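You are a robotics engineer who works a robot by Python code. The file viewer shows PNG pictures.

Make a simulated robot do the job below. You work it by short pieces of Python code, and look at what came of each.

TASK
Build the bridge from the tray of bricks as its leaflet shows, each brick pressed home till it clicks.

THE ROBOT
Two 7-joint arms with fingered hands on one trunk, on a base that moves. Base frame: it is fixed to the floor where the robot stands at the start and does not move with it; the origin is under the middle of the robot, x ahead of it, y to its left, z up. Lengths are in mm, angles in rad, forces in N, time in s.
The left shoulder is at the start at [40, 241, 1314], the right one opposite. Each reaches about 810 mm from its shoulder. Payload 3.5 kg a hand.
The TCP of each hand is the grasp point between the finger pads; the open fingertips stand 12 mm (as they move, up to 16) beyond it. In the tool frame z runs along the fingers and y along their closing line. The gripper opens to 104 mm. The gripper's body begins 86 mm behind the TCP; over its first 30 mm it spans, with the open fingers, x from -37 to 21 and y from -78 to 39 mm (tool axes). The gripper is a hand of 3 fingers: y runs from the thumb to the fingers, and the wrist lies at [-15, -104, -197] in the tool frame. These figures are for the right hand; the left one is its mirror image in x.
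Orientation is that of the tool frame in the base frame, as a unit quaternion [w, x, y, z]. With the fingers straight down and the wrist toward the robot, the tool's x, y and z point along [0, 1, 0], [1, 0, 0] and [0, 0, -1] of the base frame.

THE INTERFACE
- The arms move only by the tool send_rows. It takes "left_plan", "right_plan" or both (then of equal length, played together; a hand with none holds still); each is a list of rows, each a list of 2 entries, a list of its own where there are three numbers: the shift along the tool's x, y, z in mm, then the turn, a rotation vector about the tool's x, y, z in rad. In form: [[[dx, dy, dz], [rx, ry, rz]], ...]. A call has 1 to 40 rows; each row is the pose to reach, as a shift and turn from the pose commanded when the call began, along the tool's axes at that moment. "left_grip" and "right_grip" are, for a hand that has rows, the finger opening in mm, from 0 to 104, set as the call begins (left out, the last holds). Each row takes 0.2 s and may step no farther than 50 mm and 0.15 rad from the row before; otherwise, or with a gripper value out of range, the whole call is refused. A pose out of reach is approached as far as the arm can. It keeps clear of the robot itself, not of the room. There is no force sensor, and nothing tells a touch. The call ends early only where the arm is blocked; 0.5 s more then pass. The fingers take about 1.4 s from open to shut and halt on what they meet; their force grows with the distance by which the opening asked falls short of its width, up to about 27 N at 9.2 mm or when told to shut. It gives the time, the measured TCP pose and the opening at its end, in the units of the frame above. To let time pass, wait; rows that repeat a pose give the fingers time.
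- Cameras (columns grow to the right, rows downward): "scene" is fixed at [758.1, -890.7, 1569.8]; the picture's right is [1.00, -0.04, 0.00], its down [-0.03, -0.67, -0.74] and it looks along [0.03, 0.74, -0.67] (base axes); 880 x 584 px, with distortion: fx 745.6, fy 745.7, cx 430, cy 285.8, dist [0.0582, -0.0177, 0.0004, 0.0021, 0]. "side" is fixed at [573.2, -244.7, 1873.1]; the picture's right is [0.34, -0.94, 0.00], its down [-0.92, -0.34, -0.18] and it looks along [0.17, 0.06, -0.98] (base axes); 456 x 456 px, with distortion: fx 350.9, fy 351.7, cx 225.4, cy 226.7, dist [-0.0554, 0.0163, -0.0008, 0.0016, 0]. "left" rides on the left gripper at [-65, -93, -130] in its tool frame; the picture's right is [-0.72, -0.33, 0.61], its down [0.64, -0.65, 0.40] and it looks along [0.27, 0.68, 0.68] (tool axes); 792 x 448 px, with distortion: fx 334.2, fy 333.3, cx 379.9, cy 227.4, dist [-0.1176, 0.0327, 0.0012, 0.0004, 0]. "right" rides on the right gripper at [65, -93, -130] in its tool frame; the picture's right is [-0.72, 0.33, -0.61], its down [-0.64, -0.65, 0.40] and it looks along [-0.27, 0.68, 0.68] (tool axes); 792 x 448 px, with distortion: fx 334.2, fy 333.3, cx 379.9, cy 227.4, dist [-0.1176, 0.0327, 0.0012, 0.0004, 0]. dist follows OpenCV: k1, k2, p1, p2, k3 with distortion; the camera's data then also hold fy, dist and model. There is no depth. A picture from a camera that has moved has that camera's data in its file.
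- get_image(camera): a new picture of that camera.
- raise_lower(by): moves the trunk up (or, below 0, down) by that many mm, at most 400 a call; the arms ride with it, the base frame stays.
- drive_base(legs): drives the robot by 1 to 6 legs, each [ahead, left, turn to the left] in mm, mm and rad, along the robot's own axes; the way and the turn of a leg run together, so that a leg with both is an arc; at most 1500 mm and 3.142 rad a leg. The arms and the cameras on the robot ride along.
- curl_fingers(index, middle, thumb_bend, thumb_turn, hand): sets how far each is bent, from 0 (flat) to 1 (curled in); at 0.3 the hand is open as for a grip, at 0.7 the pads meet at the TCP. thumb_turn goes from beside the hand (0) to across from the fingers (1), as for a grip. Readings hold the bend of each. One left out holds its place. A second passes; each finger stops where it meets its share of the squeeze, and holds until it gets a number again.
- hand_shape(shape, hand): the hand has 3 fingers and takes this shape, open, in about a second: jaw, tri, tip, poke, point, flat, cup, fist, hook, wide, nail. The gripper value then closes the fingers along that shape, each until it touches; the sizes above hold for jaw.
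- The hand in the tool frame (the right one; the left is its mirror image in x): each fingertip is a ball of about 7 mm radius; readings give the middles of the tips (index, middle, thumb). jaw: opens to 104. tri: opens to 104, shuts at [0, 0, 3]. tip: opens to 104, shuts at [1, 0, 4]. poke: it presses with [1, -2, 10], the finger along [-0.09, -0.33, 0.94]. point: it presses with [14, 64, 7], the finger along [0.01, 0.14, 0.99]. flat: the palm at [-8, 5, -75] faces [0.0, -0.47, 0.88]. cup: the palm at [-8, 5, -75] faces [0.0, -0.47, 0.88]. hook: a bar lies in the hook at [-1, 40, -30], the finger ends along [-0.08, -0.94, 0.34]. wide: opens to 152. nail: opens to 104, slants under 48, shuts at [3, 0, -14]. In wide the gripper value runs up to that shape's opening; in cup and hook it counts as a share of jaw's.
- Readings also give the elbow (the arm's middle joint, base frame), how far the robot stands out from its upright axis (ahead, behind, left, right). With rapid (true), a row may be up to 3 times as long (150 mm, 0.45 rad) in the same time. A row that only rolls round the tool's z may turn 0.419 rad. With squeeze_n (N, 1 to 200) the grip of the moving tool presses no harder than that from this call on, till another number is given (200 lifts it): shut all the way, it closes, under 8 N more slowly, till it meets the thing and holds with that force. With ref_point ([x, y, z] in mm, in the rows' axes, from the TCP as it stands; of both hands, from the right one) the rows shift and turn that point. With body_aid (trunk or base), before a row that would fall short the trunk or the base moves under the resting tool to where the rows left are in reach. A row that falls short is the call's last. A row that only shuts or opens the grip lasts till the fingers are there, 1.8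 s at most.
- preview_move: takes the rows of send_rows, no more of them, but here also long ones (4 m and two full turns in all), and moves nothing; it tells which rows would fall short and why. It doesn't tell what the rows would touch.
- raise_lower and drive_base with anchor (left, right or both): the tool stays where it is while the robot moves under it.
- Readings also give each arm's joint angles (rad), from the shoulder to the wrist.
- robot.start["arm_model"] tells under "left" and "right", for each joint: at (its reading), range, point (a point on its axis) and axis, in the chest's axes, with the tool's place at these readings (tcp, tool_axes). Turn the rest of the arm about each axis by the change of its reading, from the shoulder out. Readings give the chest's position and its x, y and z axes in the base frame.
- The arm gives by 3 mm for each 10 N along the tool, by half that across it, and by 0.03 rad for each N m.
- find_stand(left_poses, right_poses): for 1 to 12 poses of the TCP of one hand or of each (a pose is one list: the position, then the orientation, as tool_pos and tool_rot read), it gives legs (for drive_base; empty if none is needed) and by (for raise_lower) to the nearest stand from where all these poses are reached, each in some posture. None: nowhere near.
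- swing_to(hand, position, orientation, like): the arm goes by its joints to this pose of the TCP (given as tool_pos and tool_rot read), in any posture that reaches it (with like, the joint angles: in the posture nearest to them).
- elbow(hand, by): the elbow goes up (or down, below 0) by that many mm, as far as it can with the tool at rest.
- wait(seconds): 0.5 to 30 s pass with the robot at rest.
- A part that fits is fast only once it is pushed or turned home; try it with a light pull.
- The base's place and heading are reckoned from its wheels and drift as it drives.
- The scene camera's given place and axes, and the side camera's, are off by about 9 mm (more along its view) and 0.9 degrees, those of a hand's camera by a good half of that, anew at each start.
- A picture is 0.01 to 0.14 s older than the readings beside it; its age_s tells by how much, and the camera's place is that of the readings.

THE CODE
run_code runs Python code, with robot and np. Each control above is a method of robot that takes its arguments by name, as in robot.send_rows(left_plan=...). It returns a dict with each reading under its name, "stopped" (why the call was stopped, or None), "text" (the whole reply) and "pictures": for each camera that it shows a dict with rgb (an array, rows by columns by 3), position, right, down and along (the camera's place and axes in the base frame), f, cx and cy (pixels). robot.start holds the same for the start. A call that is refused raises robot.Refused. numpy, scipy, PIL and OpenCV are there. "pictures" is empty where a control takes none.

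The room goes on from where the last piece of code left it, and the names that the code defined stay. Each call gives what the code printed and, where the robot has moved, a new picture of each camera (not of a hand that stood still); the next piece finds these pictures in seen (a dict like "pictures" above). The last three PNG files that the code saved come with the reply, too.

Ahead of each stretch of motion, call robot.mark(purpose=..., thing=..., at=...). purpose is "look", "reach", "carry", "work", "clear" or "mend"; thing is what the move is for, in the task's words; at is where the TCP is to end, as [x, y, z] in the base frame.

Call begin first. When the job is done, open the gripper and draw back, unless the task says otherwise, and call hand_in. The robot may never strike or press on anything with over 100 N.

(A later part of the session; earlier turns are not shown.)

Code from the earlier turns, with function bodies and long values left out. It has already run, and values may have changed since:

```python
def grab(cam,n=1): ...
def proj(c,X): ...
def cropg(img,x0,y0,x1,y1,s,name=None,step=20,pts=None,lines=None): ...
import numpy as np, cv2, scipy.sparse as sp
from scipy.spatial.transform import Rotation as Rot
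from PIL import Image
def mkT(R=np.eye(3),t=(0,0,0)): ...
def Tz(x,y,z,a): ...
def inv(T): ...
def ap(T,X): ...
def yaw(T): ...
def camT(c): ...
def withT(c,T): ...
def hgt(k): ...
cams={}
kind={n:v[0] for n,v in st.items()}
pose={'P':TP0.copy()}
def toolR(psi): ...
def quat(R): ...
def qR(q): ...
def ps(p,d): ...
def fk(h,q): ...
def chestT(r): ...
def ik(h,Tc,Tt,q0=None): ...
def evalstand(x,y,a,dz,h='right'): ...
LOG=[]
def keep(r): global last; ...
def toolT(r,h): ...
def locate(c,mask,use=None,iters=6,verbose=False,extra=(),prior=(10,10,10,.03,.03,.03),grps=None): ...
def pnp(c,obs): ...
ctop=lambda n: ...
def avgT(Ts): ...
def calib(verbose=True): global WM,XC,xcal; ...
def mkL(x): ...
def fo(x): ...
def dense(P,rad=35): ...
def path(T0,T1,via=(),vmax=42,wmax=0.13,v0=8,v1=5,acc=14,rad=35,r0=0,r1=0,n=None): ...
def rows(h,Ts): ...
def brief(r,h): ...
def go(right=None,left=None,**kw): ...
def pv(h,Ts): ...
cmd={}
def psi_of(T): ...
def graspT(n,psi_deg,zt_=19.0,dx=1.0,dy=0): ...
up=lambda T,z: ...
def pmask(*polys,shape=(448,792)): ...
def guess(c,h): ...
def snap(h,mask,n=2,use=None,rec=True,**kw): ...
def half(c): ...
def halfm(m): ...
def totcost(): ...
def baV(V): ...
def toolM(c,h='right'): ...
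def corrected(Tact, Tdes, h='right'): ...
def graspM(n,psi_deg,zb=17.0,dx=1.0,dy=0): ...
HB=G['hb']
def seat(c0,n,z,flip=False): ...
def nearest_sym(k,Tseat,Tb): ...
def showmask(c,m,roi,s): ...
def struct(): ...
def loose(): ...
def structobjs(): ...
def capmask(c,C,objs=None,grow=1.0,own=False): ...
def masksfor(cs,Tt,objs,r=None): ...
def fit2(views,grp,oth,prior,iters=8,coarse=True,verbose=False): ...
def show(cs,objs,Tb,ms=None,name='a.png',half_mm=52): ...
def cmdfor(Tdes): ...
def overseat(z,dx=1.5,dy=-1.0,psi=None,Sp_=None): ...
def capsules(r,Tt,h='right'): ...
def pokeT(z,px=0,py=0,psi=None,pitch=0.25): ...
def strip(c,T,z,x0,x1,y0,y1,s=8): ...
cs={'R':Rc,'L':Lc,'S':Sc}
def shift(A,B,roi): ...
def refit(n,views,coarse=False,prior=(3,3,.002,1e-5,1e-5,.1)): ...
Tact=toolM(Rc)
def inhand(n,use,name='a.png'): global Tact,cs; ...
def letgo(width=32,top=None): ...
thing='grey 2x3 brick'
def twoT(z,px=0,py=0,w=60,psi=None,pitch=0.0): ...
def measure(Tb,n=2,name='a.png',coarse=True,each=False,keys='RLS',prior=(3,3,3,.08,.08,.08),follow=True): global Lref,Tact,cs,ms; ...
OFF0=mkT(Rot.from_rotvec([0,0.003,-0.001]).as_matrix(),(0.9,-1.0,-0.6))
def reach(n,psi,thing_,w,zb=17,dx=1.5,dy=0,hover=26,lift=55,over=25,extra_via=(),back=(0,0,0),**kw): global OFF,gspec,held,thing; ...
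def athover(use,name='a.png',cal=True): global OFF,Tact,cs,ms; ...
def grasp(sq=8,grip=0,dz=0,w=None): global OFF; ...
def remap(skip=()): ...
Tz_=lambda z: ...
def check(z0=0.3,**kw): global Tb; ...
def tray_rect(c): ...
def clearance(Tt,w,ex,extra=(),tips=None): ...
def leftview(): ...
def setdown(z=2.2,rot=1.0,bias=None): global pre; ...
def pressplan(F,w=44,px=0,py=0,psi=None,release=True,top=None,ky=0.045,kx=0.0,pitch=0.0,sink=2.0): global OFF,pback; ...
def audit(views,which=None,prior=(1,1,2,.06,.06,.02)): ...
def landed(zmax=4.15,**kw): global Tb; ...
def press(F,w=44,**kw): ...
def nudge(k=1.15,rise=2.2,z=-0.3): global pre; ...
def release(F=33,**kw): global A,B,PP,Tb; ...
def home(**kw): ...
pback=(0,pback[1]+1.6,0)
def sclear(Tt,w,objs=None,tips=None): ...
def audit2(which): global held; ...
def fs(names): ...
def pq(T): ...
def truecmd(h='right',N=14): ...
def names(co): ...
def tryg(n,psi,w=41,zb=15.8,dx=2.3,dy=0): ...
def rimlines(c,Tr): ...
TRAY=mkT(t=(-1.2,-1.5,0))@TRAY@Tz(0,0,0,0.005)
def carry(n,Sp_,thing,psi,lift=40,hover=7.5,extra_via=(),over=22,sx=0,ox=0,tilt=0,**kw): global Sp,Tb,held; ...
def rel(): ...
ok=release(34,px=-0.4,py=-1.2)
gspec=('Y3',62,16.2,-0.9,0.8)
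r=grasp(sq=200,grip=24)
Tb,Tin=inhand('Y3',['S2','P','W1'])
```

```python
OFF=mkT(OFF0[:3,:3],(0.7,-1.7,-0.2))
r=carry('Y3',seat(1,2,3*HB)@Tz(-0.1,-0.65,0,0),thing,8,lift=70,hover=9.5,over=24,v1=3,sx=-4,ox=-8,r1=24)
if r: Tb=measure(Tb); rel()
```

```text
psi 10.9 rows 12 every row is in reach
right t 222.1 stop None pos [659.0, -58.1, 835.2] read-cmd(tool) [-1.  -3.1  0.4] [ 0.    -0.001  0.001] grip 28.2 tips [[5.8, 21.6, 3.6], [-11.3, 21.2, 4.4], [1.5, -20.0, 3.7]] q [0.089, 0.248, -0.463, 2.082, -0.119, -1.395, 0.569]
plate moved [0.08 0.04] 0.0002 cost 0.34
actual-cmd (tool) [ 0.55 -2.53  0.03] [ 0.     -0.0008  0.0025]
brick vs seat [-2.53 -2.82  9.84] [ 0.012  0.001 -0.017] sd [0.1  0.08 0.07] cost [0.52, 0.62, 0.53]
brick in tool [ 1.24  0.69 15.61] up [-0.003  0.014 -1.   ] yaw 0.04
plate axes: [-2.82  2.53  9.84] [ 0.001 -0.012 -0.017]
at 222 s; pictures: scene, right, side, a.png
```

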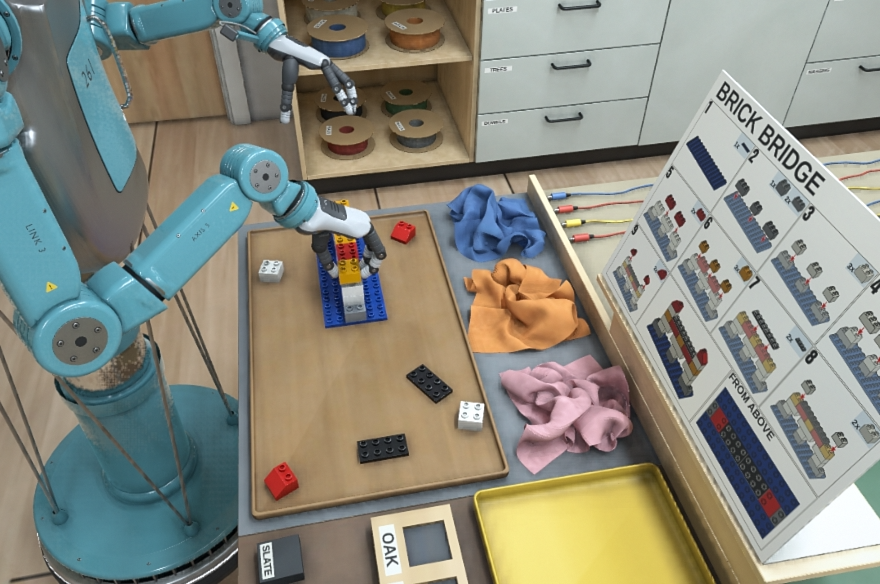

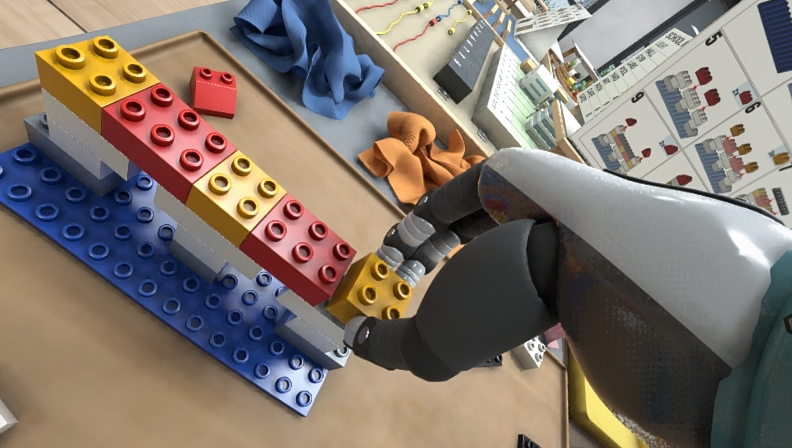

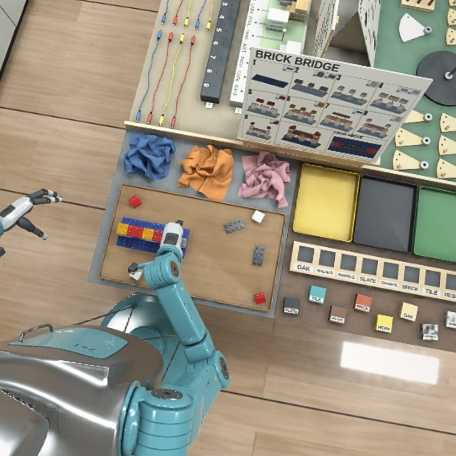

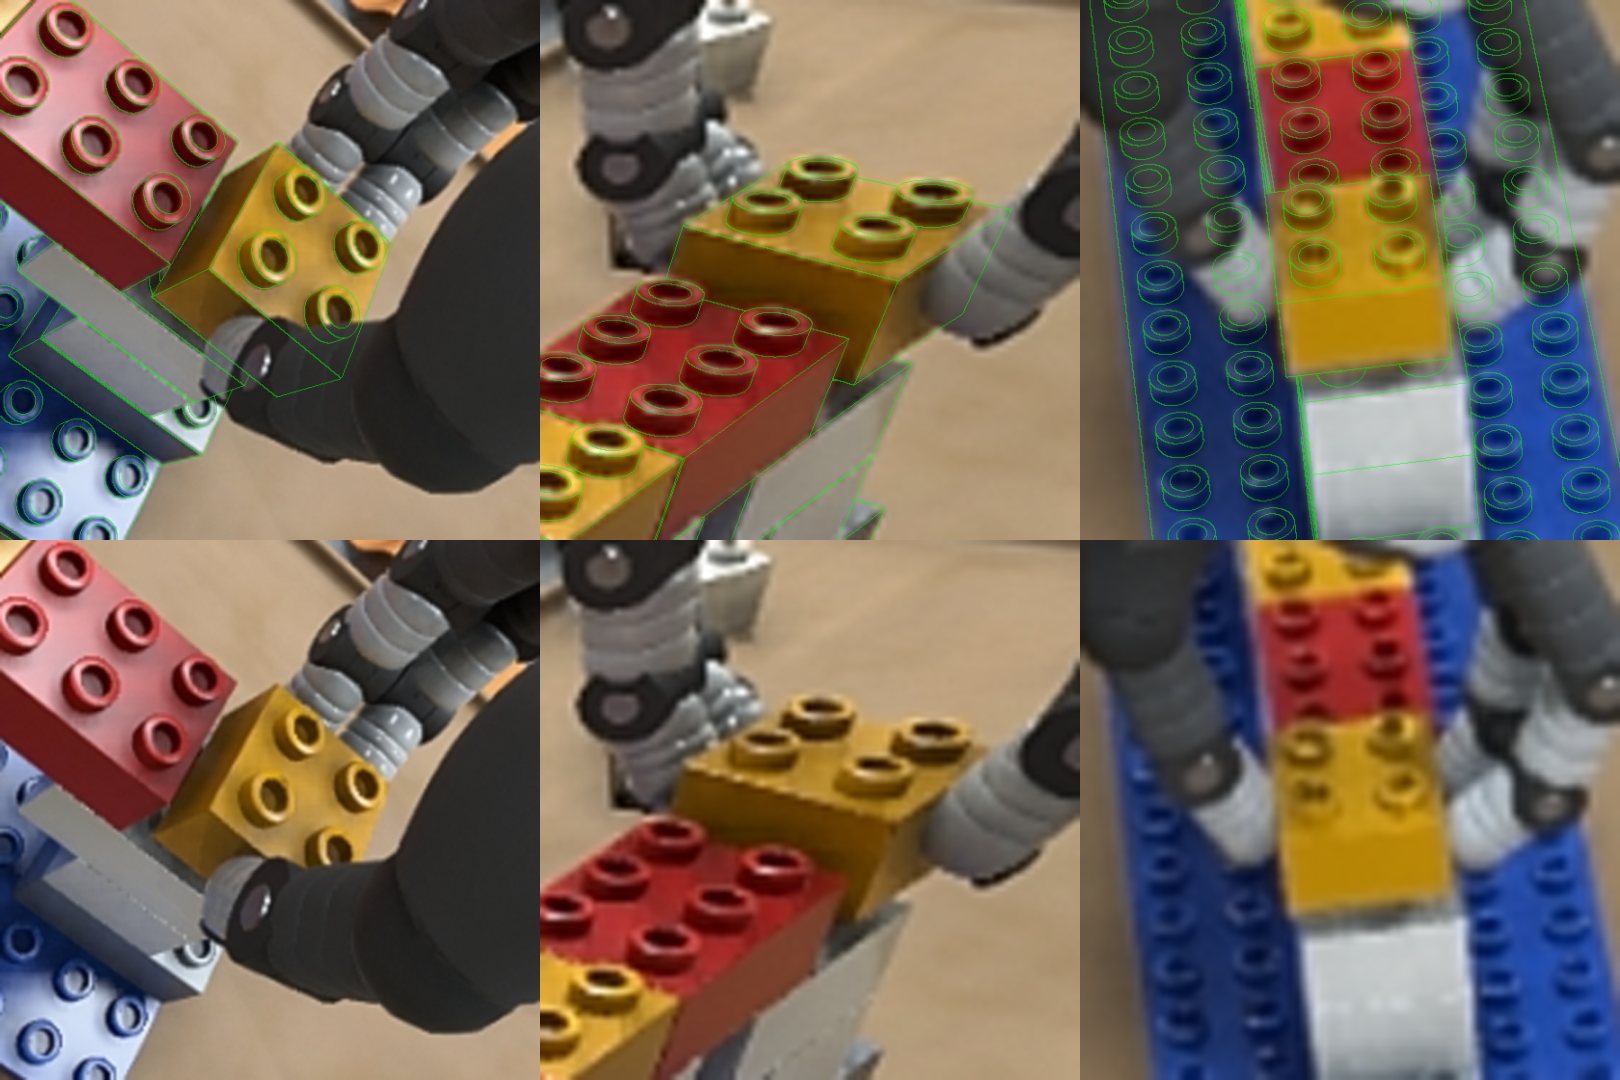

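```python
r=setdown(z=0.3,bias=(0.1,0.8,0)); ok=landed(); rel(); print(ok)
```

```text
bias [0.1 0.8 0. ]
right t 223.0 stop None pos [662.7, -54.0, 829.1] read-cmd(tool) [-0.5 -0.4 -3. ] [-0.007  0.002 -0.001] grip 28.2 tips [[5.8, 21.6, 3.6], [-11.1, 21.2, 2.9], [1.5, -20.0, 3.7]] q [0.091, 0.248, -0.475, 2.054, -0.126, -1.36, 0.562]
plate moved [-0.08 -0.06] -0.0005 cost 0.34
actual-cmd (tool) [-0.41 -1.54 -3.01] [-0.0094  0.0014  0.0025]
brick vs seat [ 0.01 -0.92  4.24] [0.003 0.002 0.005] sd [0.1  0.1  0.07] cost [0.5, 0.52, 0.51]
brick in tool [ 1.29  0.43 14.71] up [-0.004  0.026 -1.   ] yaw 0.036
drift [-0.96   0.988 -3.044 -0.009  0.002 -0.   ]
plate axes: [-0.92 -0.01  4.24] [ 0.002 -0.003  0.005]
False
at 223 s; pictures: scene, right, side, a.png
```

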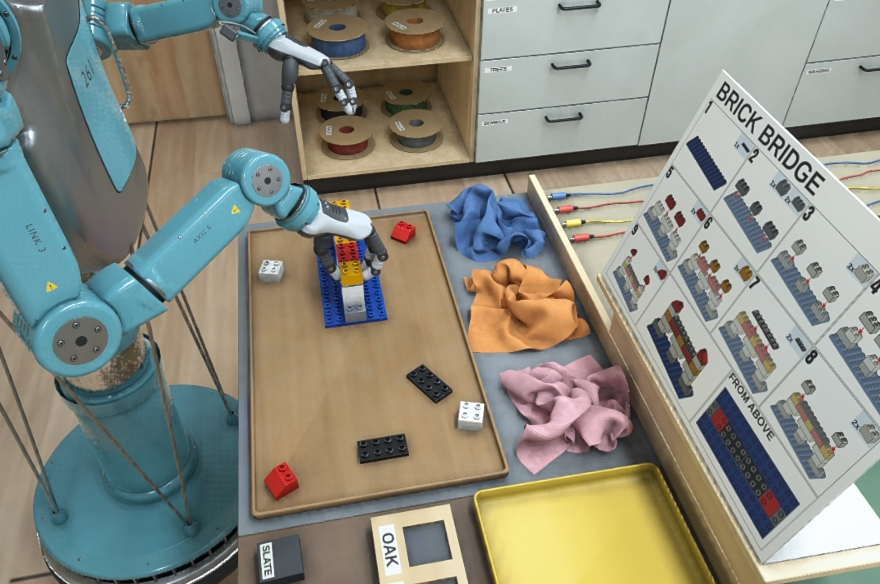

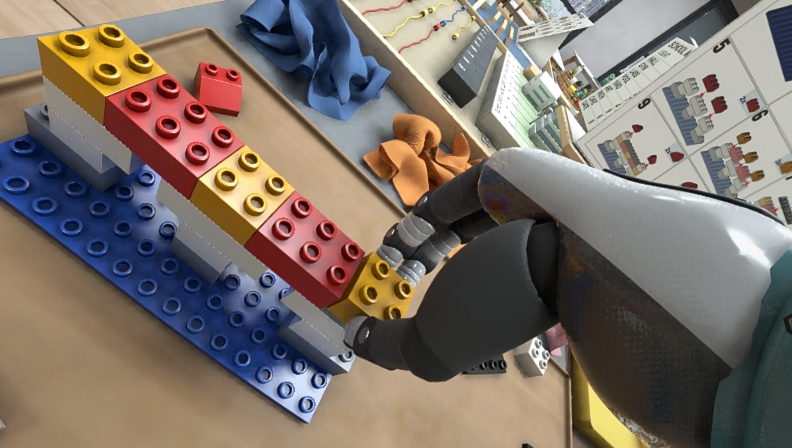

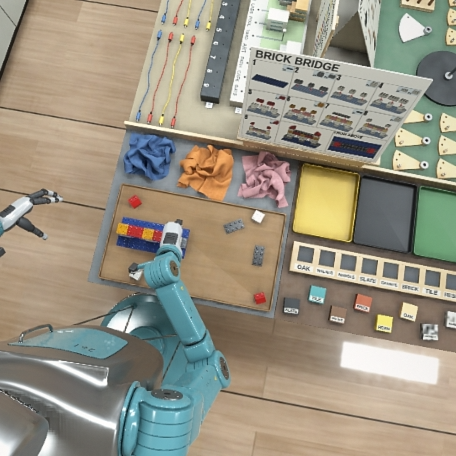

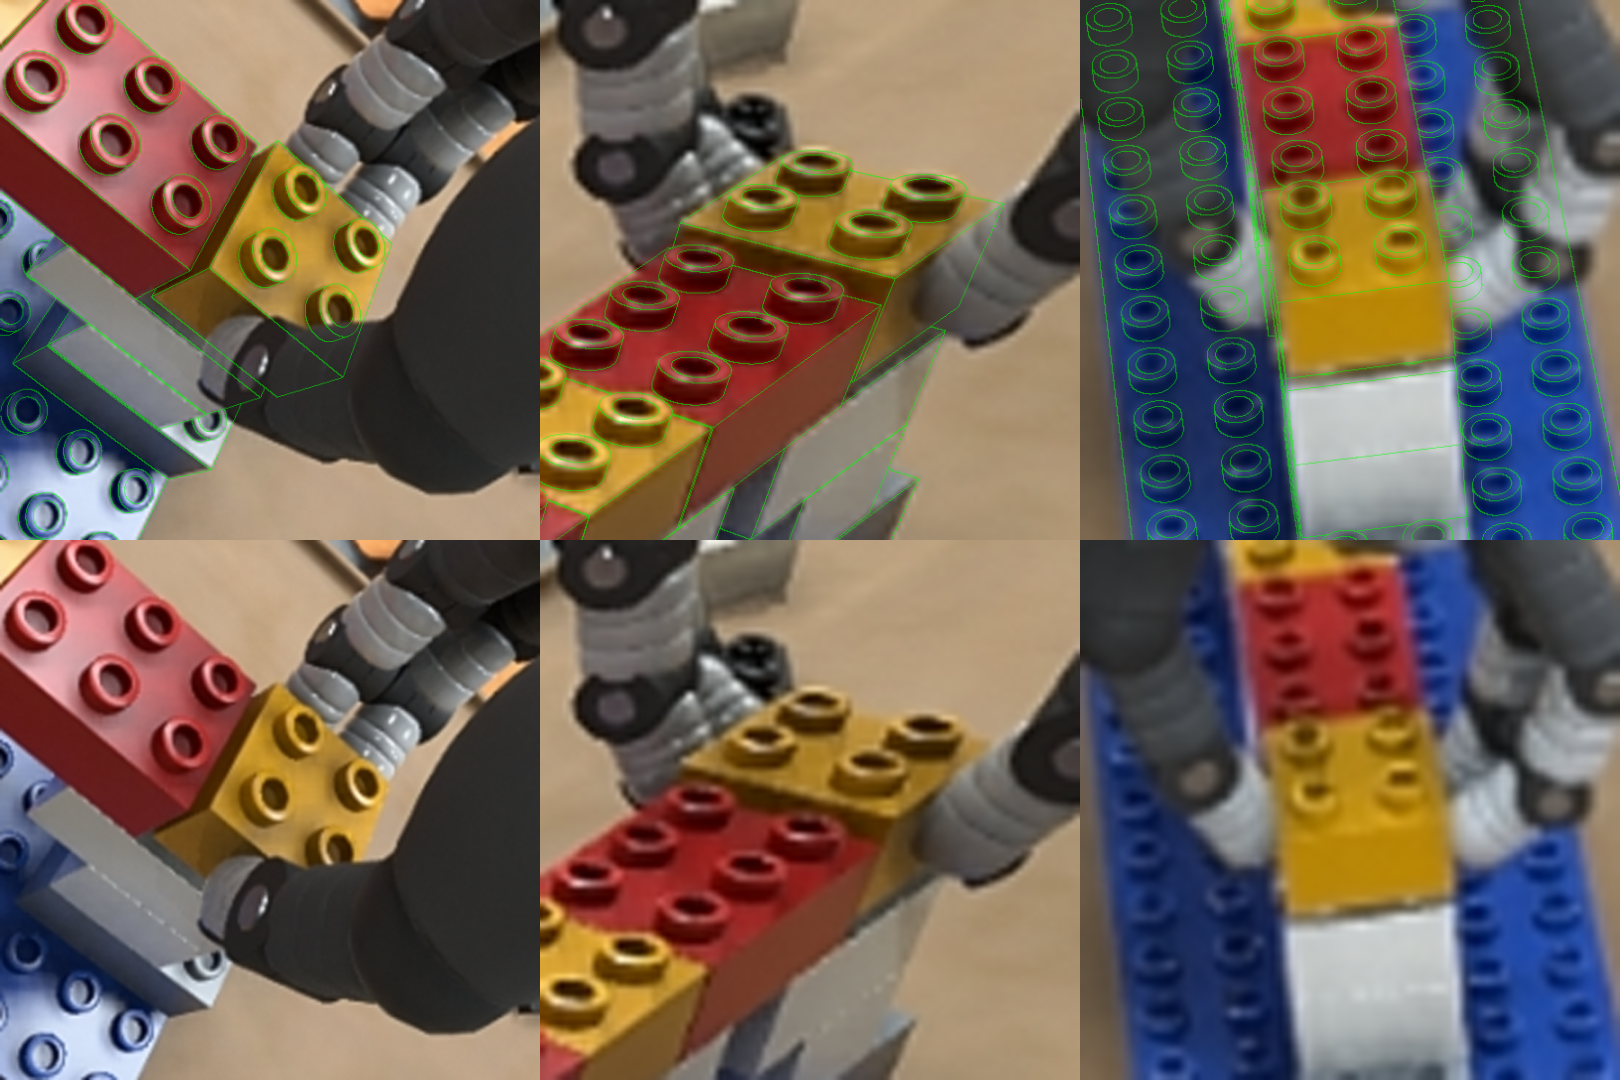

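```python
r=nudge(k=1.2); ok=landed(); rel(); print(ok)
```

```text
shift [ 1.109  0.022 -0.     0.    -0.     0.005]
right t 224.2 stop None pos [661.8, -52.1, 828.4] read-cmd(tool) [ 0.4 -0.9 -2.6] [0.    0.004 0.004] grip 28.3 tips [[5.8, 21.6, 3.6], [-11.1, 21.2, 2.9], [1.5, -20.0, 3.7]] q [0.093, 0.241, -0.473, 2.051, -0.129, -1.368, 0.567]
plate moved [-0.14 -0.01] 0.0014 cost 0.33
actual-cmd (tool) [-0.57 -1.91 -2.58] [-0.0031  0.0046  0.0063]
brick vs seat [-0.43 -0.    3.45] [-0.006  0.006 -0.   ] sd [0.1  0.1  0.07] cost [0.47, 0.64, 0.54]
brick in tool [ 1.09  0.56 14.76] up [ 0.008  0.024 -1.   ] yaw 0.031
drift [-0.163 -0.365  0.435  0.006  0.003  0.004]
plate axes: [-0.    0.43  3.45] [ 0.006  0.006 -0.   ]
True
at 224 s; pictures: scene, side, a.png
```

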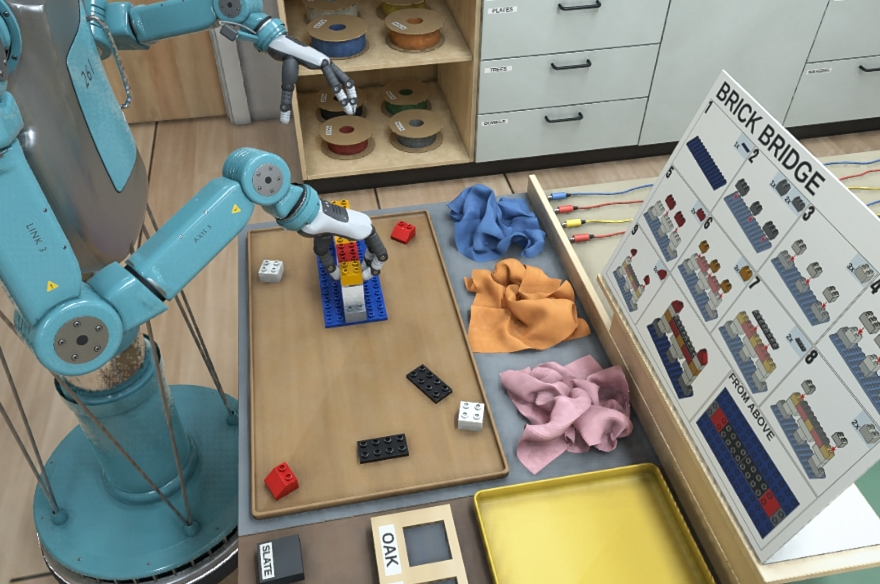

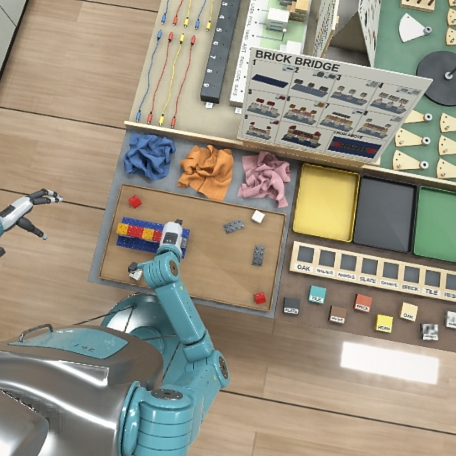

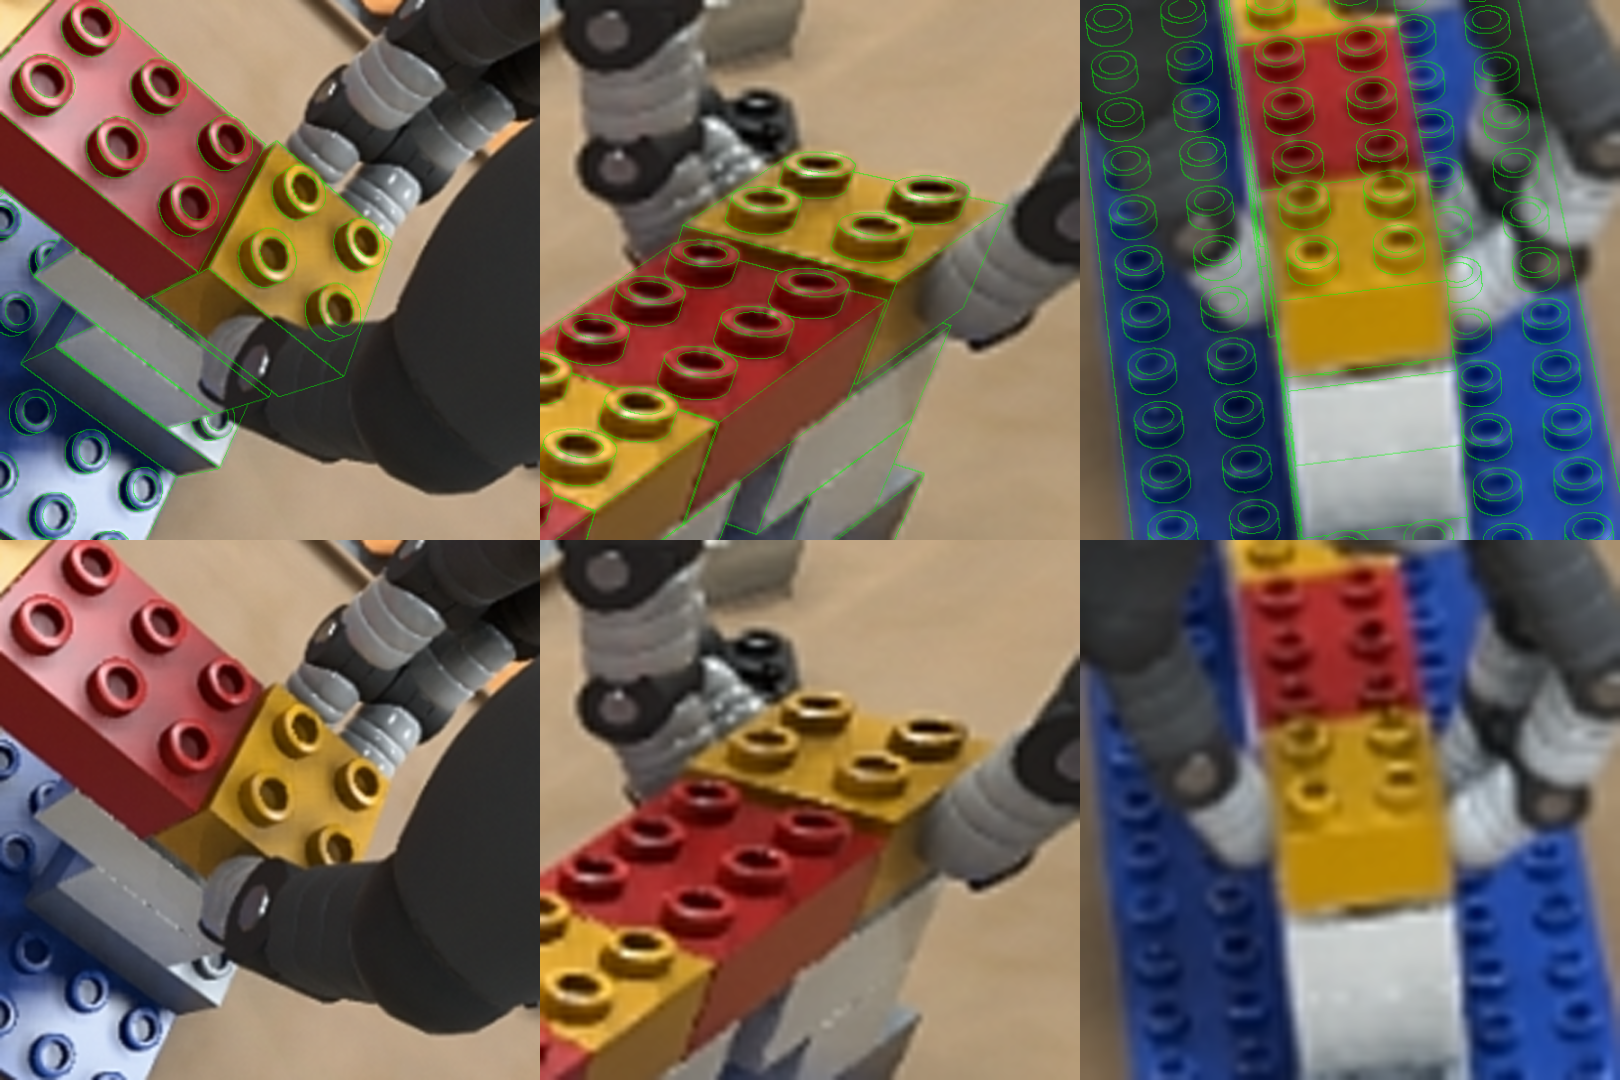

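```python
ok=release(35,px=-0.4,py=-0.6); print(ok)
if ok: home(); rel(); audit2(['Y1','R1','Y2','R2','Y3'])
```

```text
right t 225.8 stop None pos [633.7, -54.4, 850.8] read-cmd(tool) [-0.6 -1.6 -1.3] [ 0.001  0.001 -0.003] grip 43.1 tips [[5.7, 28.2, 3.9], [-11.2, 29.6, 3.4], [0.9, -30.6, 3.1]] q [0.049, 0.222, -0.496, 2.182, -0.188, -1.494, 0.583]
plate moved [0.09 0.02] -0.0021 cost 0.36
actual-cmd (tool) [ 0.14 -1.8  -0.76] [-0.0021  0.0007  0.    ]
brick vs seat [-0.31  0.41  3.4 ] [0.006 0.001 0.003] sd [0.12 0.13 0.09] cost [0.87, 0.63, 0.51]
brick in tool [-2.36 27.92 36.82] up [-0.008  0.003 -1.   ] yaw -0.001
True
right t 227.1 stop None pos [632.8, -52.0, 840.7] read-cmd(tool) [  1.8  -0.4 -10.3] [-0.029  0.003  0.005] grip 42.4 tips [[5.9, 27.4, 4.8], [-11.0, 27.1, 3.4], [0.9, -30.6, 3.1]] q [0.021, 0.225, -0.503, 2.157, -0.225, -1.428, 0.609]
plate moved [-0.1  -0.04] -0.0007 cost 0.36
actual-cmd (tool) [  0.17  -0.5  -10.37] [-0.0297  0.0034  0.0092]
brick vs seat [0.02 0.32 0.13] [ 0.006 -0.013  0.005] sd [0.08 0.11 0.1 ] cost [0.67, 0.28, 0.38]
brick in tool [-2.53 27.87 31.43] up [-0.006  0.017 -1.   ] yaw -0.014
balls in plate axes [[8.6, 0.8, 26.6], [-8.3, 1.4, 28.1]]
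plate axes: [ 0.32 -0.02  0.13] [-0.013 -0.006  0.005]
  Y1 xyz [-0.03 -0.03  0.02] rot [-0.003 -0.     0.002] sd [0.027 0.002 0.002] [0.6, 0.43, 0.07]
  R1 xyz [ 0.03 -0.1   0.03] rot [-0.003 -0.001  0.003] sd [0.033 0.002 0.002] [0.67, 0.42]
  Y2 xyz [ 0.2  -0.13  0.  ] rot [-0.005 -0.006  0.003] sd [0.04  0.002 0.003] [0.65, 0.43, 0.19]
  R2 xyz [0.09 0.05 0.08] rot [-0.005 -0.004 -0.003] sd [0.059 0.002 0.002] [0.81, 0.48, 0.31]
  Y3 xyz [ 0.32 -0.02  0.13] rot [-0.013 -0.007  0.005] sd [0.096 0.003 0.004] [0.67, 0.28, 0.38]
at 227 s; pictures: scene, right, side, a.png
```

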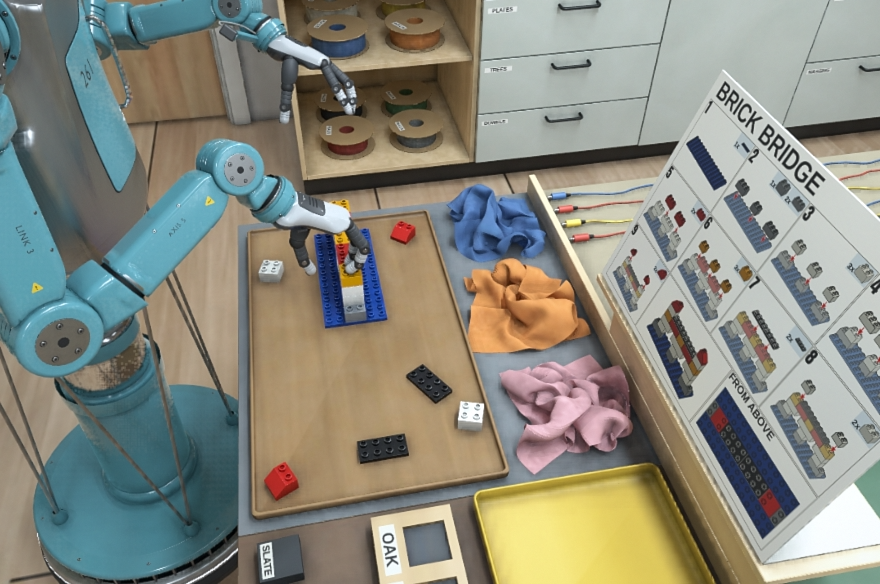

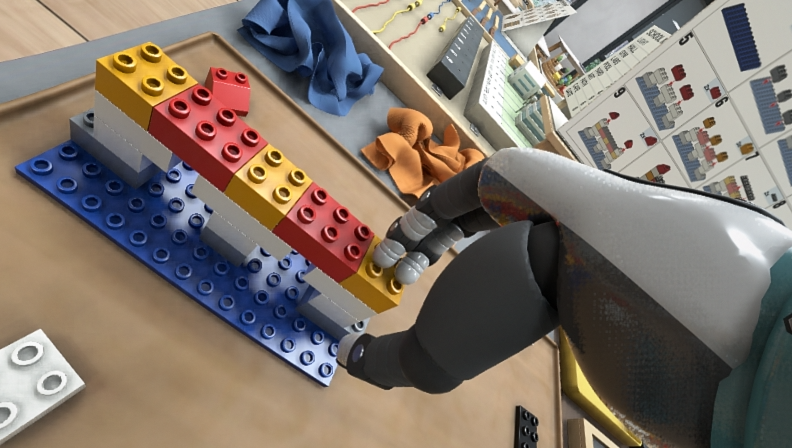

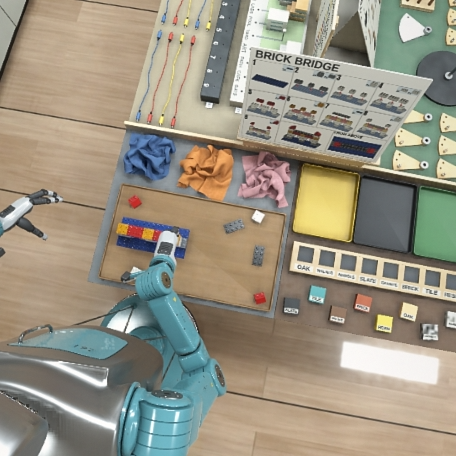

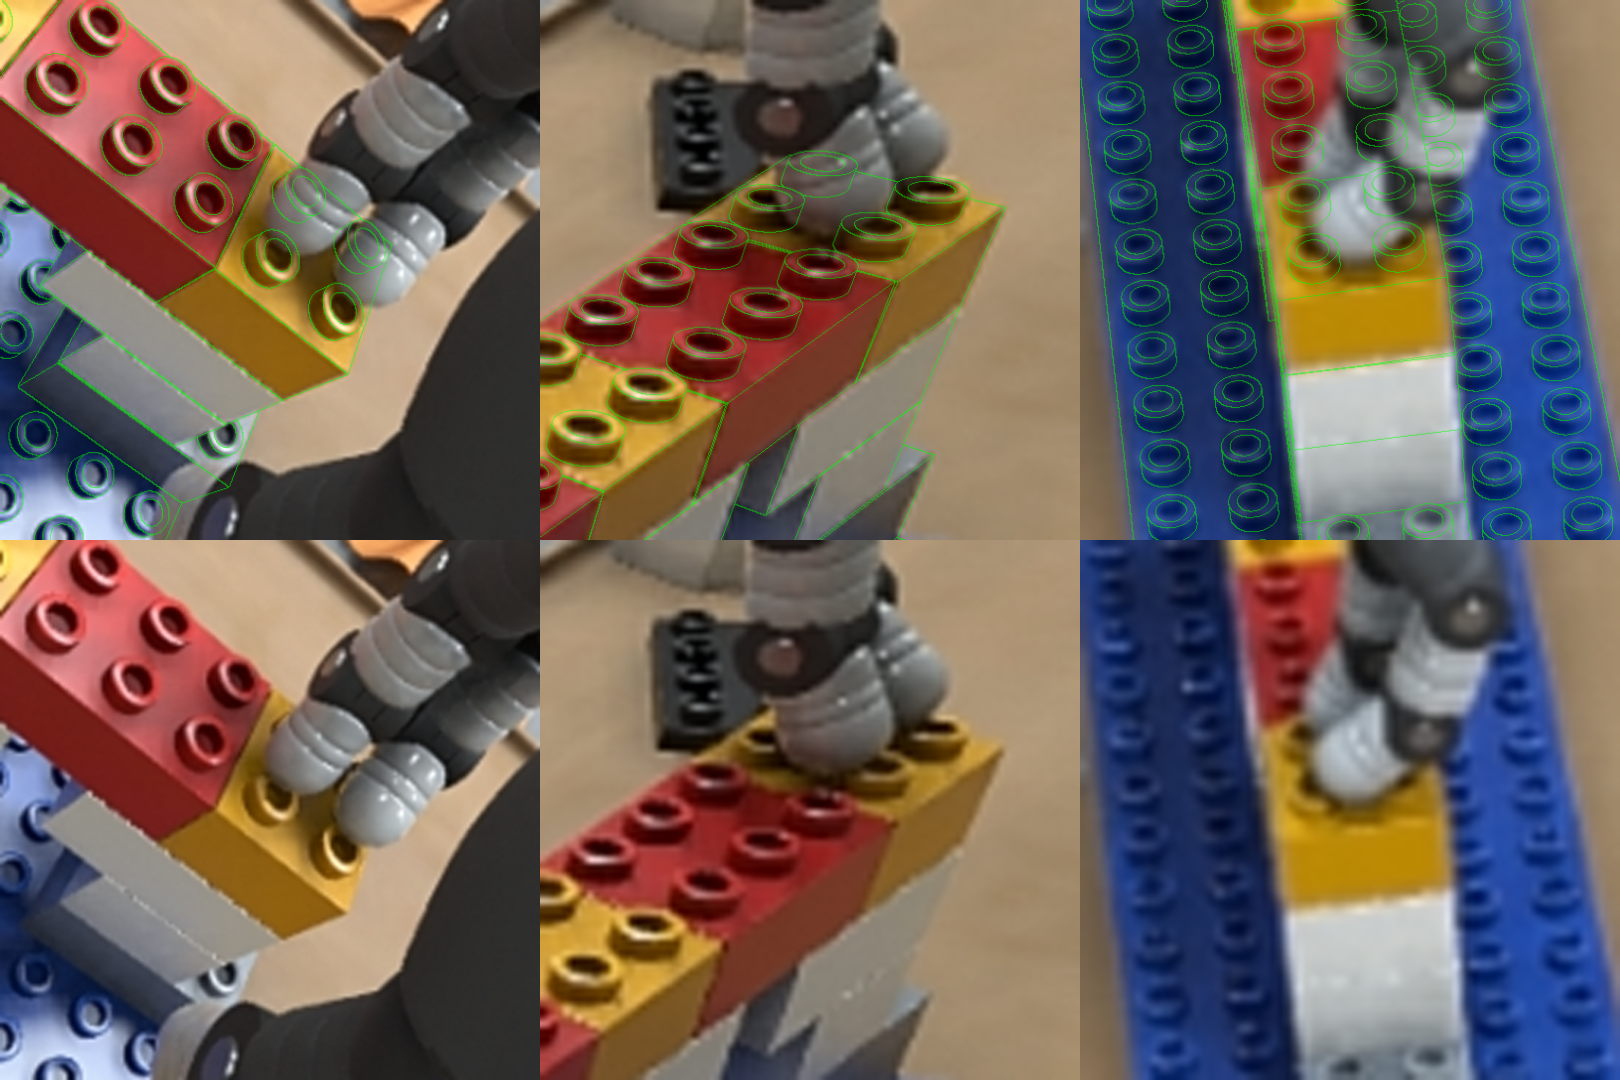

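```python
for a in (('K1',41),('K2',99)): tryg(*a,w=40,zb=10.3,dx=1.3)
print(kind['K1'],hgt(kind['K1']),pose['K1'][2,3])
L=[l for l in LOG] if isinstance(LOG,list) else None
print(type(LOG),len(LOG), type(LOG[0]))
try:
    X=np.array([[l['right_grip_width'],*np.ravel(l['right_fingertips'])] for l in LOG if isinstance(l,dict) and l.get('right_shape')=='jaw'])
    for lo,hi in ((25,30),(38,45)):
        m=(X[:,0]>lo)&(X[:,0]<hi); print(lo,hi,m.sum(),X[m].mean(0).round(2))
except Exception as e: print(e)
```

```text
K1 40.0 dy 0 {} ik 0.0 0.98 1 up 0.0 0.91 3
K2 99.0 dy 0 {} ik 0.0 0.72 5 up 0.0 0.66 5
(4, 2, 'p') 6.4 742.865887444681
<class 'list'> 122 <class 'dict'>
25 30 38 [ 27.27   5.91  19.95   4.03 -11.04  20.14   3.79   0.43 -21.41   2.9 ]
38 45 53 [ 42.78   6.08  28.     3.92 -11.05  28.17   3.7    0.18 -29.59   2.94]
at 227 s; pictures: none, as the robot has not moved
```

```python
GP=0.0
def graspM(n,psi_deg,zb=17.0,dx=1.0,dy=0):
    Tb=pose[n]; a=yaw(Tb); k=np.round((np.radians(psi_deg)-a)/(np.pi/2)); R=toolR(a+k*np.pi/2)
    return mkT(R@Rot.from_rotvec([-GP,0,0]).as_matrix(),Tb[:3,3]+[0,0,zb]+R[:,0]*dx+R[:,1]*dy)
GP=0.028
r=reach('K1',41,'black 2x4 plate',40,zb=10.5,dx=1.3,dy=0.5,hover=20,back=np.array(pback)*1.5,lift=48,over=70)
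if r:
    athover(['K1','W3','K2','P'])
    print(clearance(graspM(*gspec),40,['K1','P']),(inv(Tact)@pose['K1'])[:3,3])
```

```text
10 every row is in reach
right t 229.6 stop None pos [773.8, -202.9, 776.8] read-cmd(tool) [ 2.6 -1.7 -0.8] [-0.    -0.     0.001] grip 40.0 tips [[6.7, 27.9, 4.0], [-11.4, 27.3, 3.7], [0.1, -28.3, 2.8]] q [0.283, 0.627, -0.276, 1.475, 0.901, -0.878, -0.405]
plate moved [0.39 0.07] 0.0022 0.37
{}
{'K1': ([-0.0, 0.0], np.float64(-0.0), [0.67, 0.22]), 'W3': ([-0.0, -0.0], np.float64(-0.0), [0.61, 0.44]), 'K2': ([0.0, 0.0], np.float64(-0.0), [0.22])}
actual-cmd [ 1.809 -0.684 -0.766 -0.001  0.002  0.001]
{} [-1.86512119 -1.95001604 30.63019315]
at 230 s; pictures: scene, right, side, a.png
```

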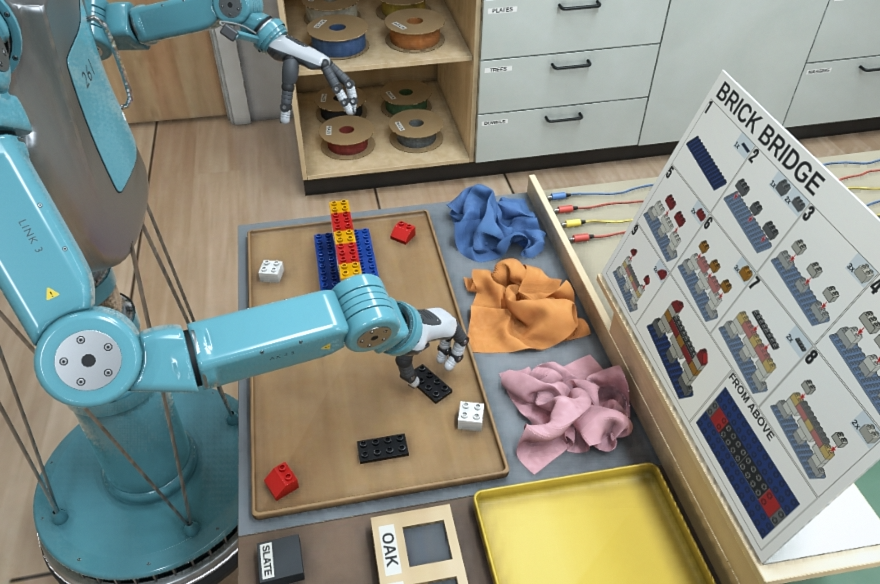

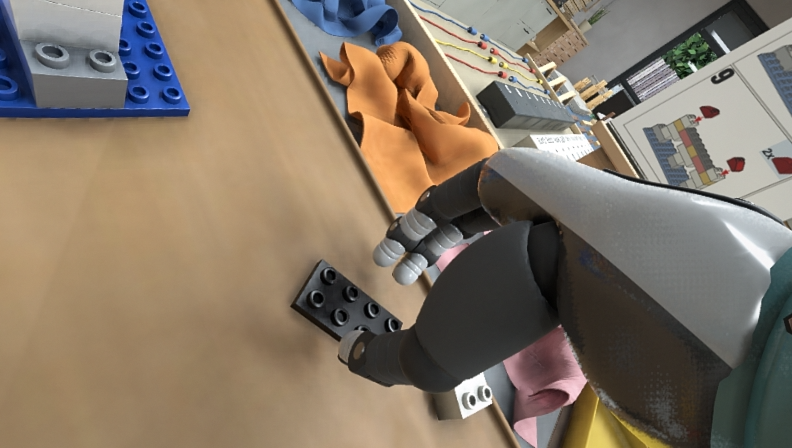

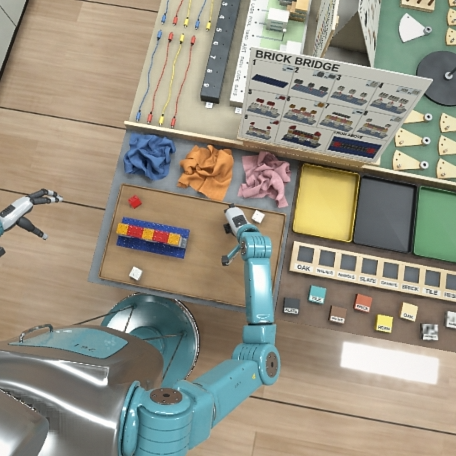

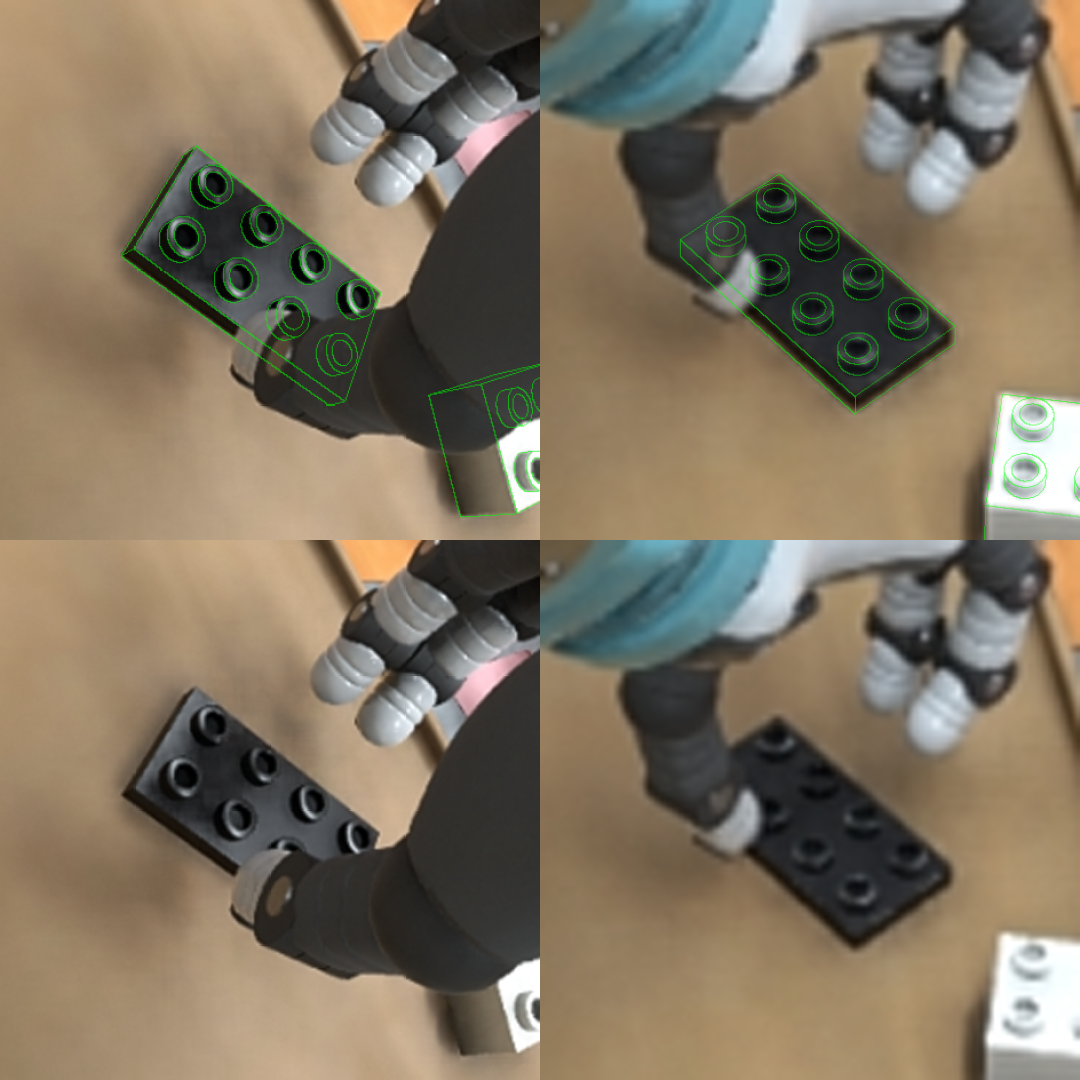

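```python
OFF=mkT(OFF0[:3,:3],OFF[:3,3]+[-0.2,0,0])
T1=cmdfor(graspM('K1',41,8.5,1.3,0.5))
r=go(path(cmd['right'],T1,v1=3))
Tb,Tin=inhand('K1',['W3','P','K2'])
print('ball centres over tray',[(ap(Tact,p)[2]-pose['K1'][2,3]).round(1) for p in np.array(last['right_fingertips'])])
```

```text
right t 230.6 stop None pos [777.4, -203.9, 758.9] read-cmd(tool) [-0.1  1.  -5. ] [ 0.     0.002 -0.002] grip 40.2 tips [[5.5, 26.9, 4.3], [-11.4, 27.3, 3.7], [0.3, -29.3, 2.5]] q [0.295, 0.602, -0.291, 1.4, 0.915, -0.834, -0.457]
actual-cmd [ 0.269  0.637 -4.932 -0.003  0.002 -0.001] brick moved [-0.251 -0.025 -0.155  0.008  0.007 -0.003]
brick in tool [-0.21 -2.07 12.8 ] up [ 0.006  0.039 -0.999] yaw 0.004 [0.49, 0.22]
ball centres over tray [np.float64(9.2), np.float64(9.9), np.float64(9.3)]
at 231 s; pictures: scene, right, side, a.png
```

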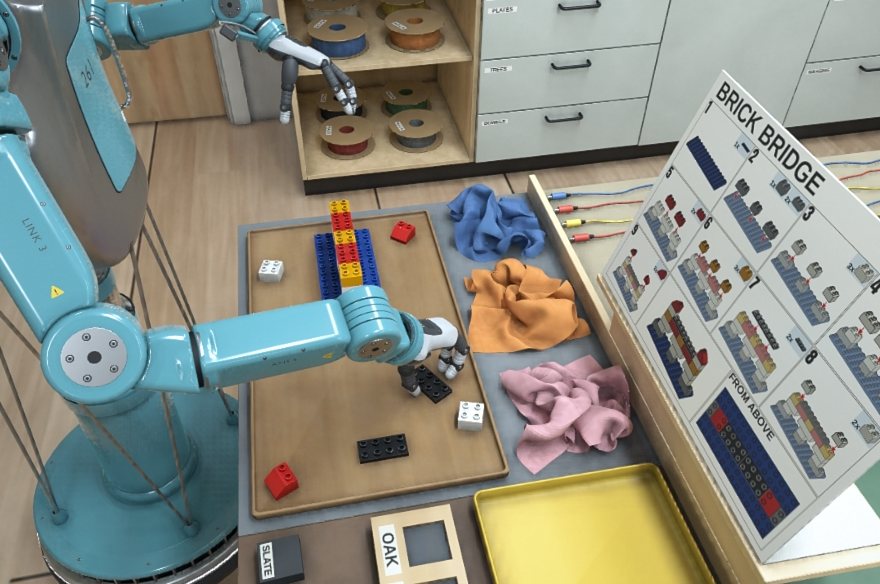

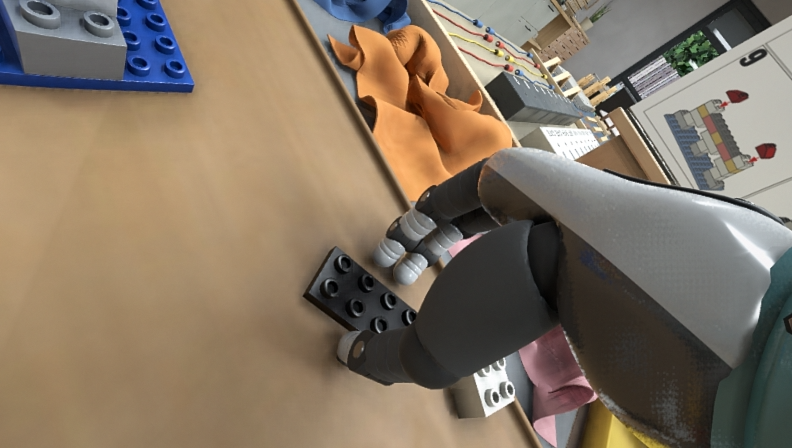

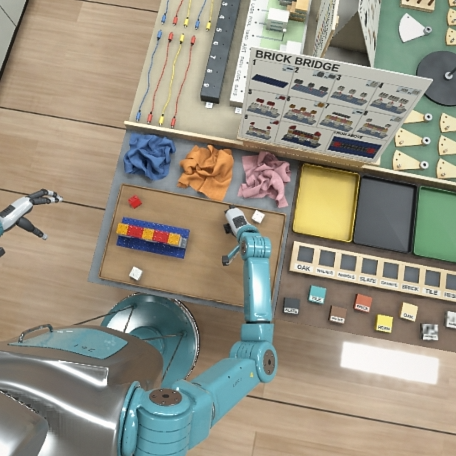

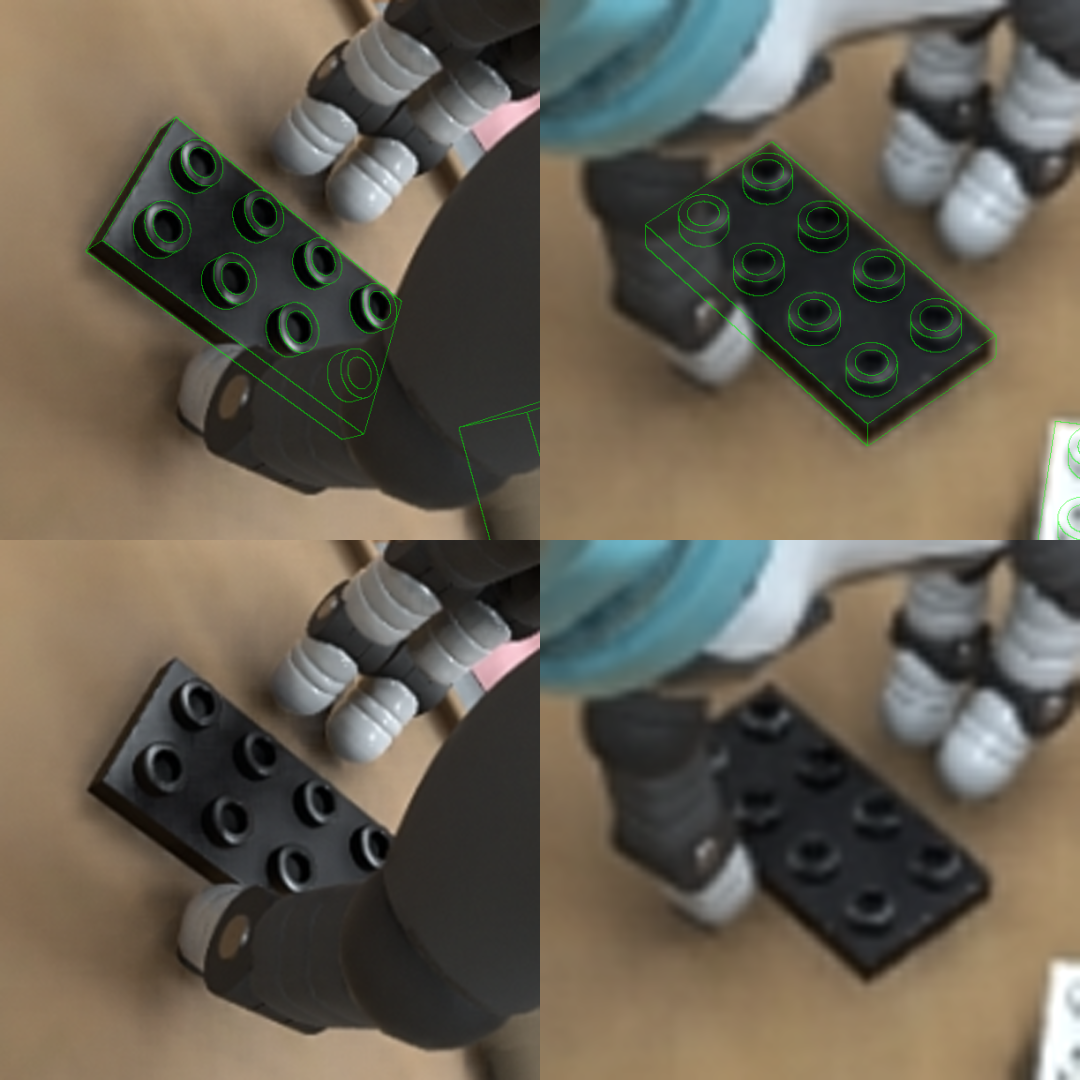

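```python
TIPS=np.array([[6.0,27.1,3.9],[-11.1,27.3,3.75],[0.2,-28.6,2.9]])
def ballimg(c,Tt,tips,half_mm=45,rr=7.1,ctr=None):
    X=Tt[:3,3] if ctr is None else ctr; uv=proj(c,X)[0]; sc=np.linalg.norm(proj(c,X+c['right'])[0]-uv); hw=int(half_mm*sc); s=int(round(500/hw))
    L=[]
    for t in tips:
        p=ap(Tt,t); d=p-c['position']; d/=np.linalg.norm(d); u=np.cross(d,[0,0,1.]); u/=np.linalg.norm(u); v=np.cross(d,u); a=np.linspace(0,2*np.pi,33)
        q=proj(c,p+rr*(np.outer(np.cos(a),u)+np.outer(np.sin(a),v))); L+=[(q[i],q[i+1]) for i in range(32)]
    x0,y0=int(uv[0]-hw),int(uv[1]-hw)
    return cv2.resize(cropg(c['rgb'],x0,y0,x0+2*hw,y0+2*hw,s,step=0,lines=L),(900,900))
Lv=leftview()[0]; S4=withT(grab('scene',4),camT(cams['S']))
Image.fromarray(np.hstack([ballimg(cs['R'],Tact,TIPS),ballimg(S4,Tact,TIPS)])).save('a.png')
Image.fromarray(ballimg(Lv,Tact,TIPS,60)).save('b.png')
```

```text
at 233 s; pictures: a.png, b.png
```

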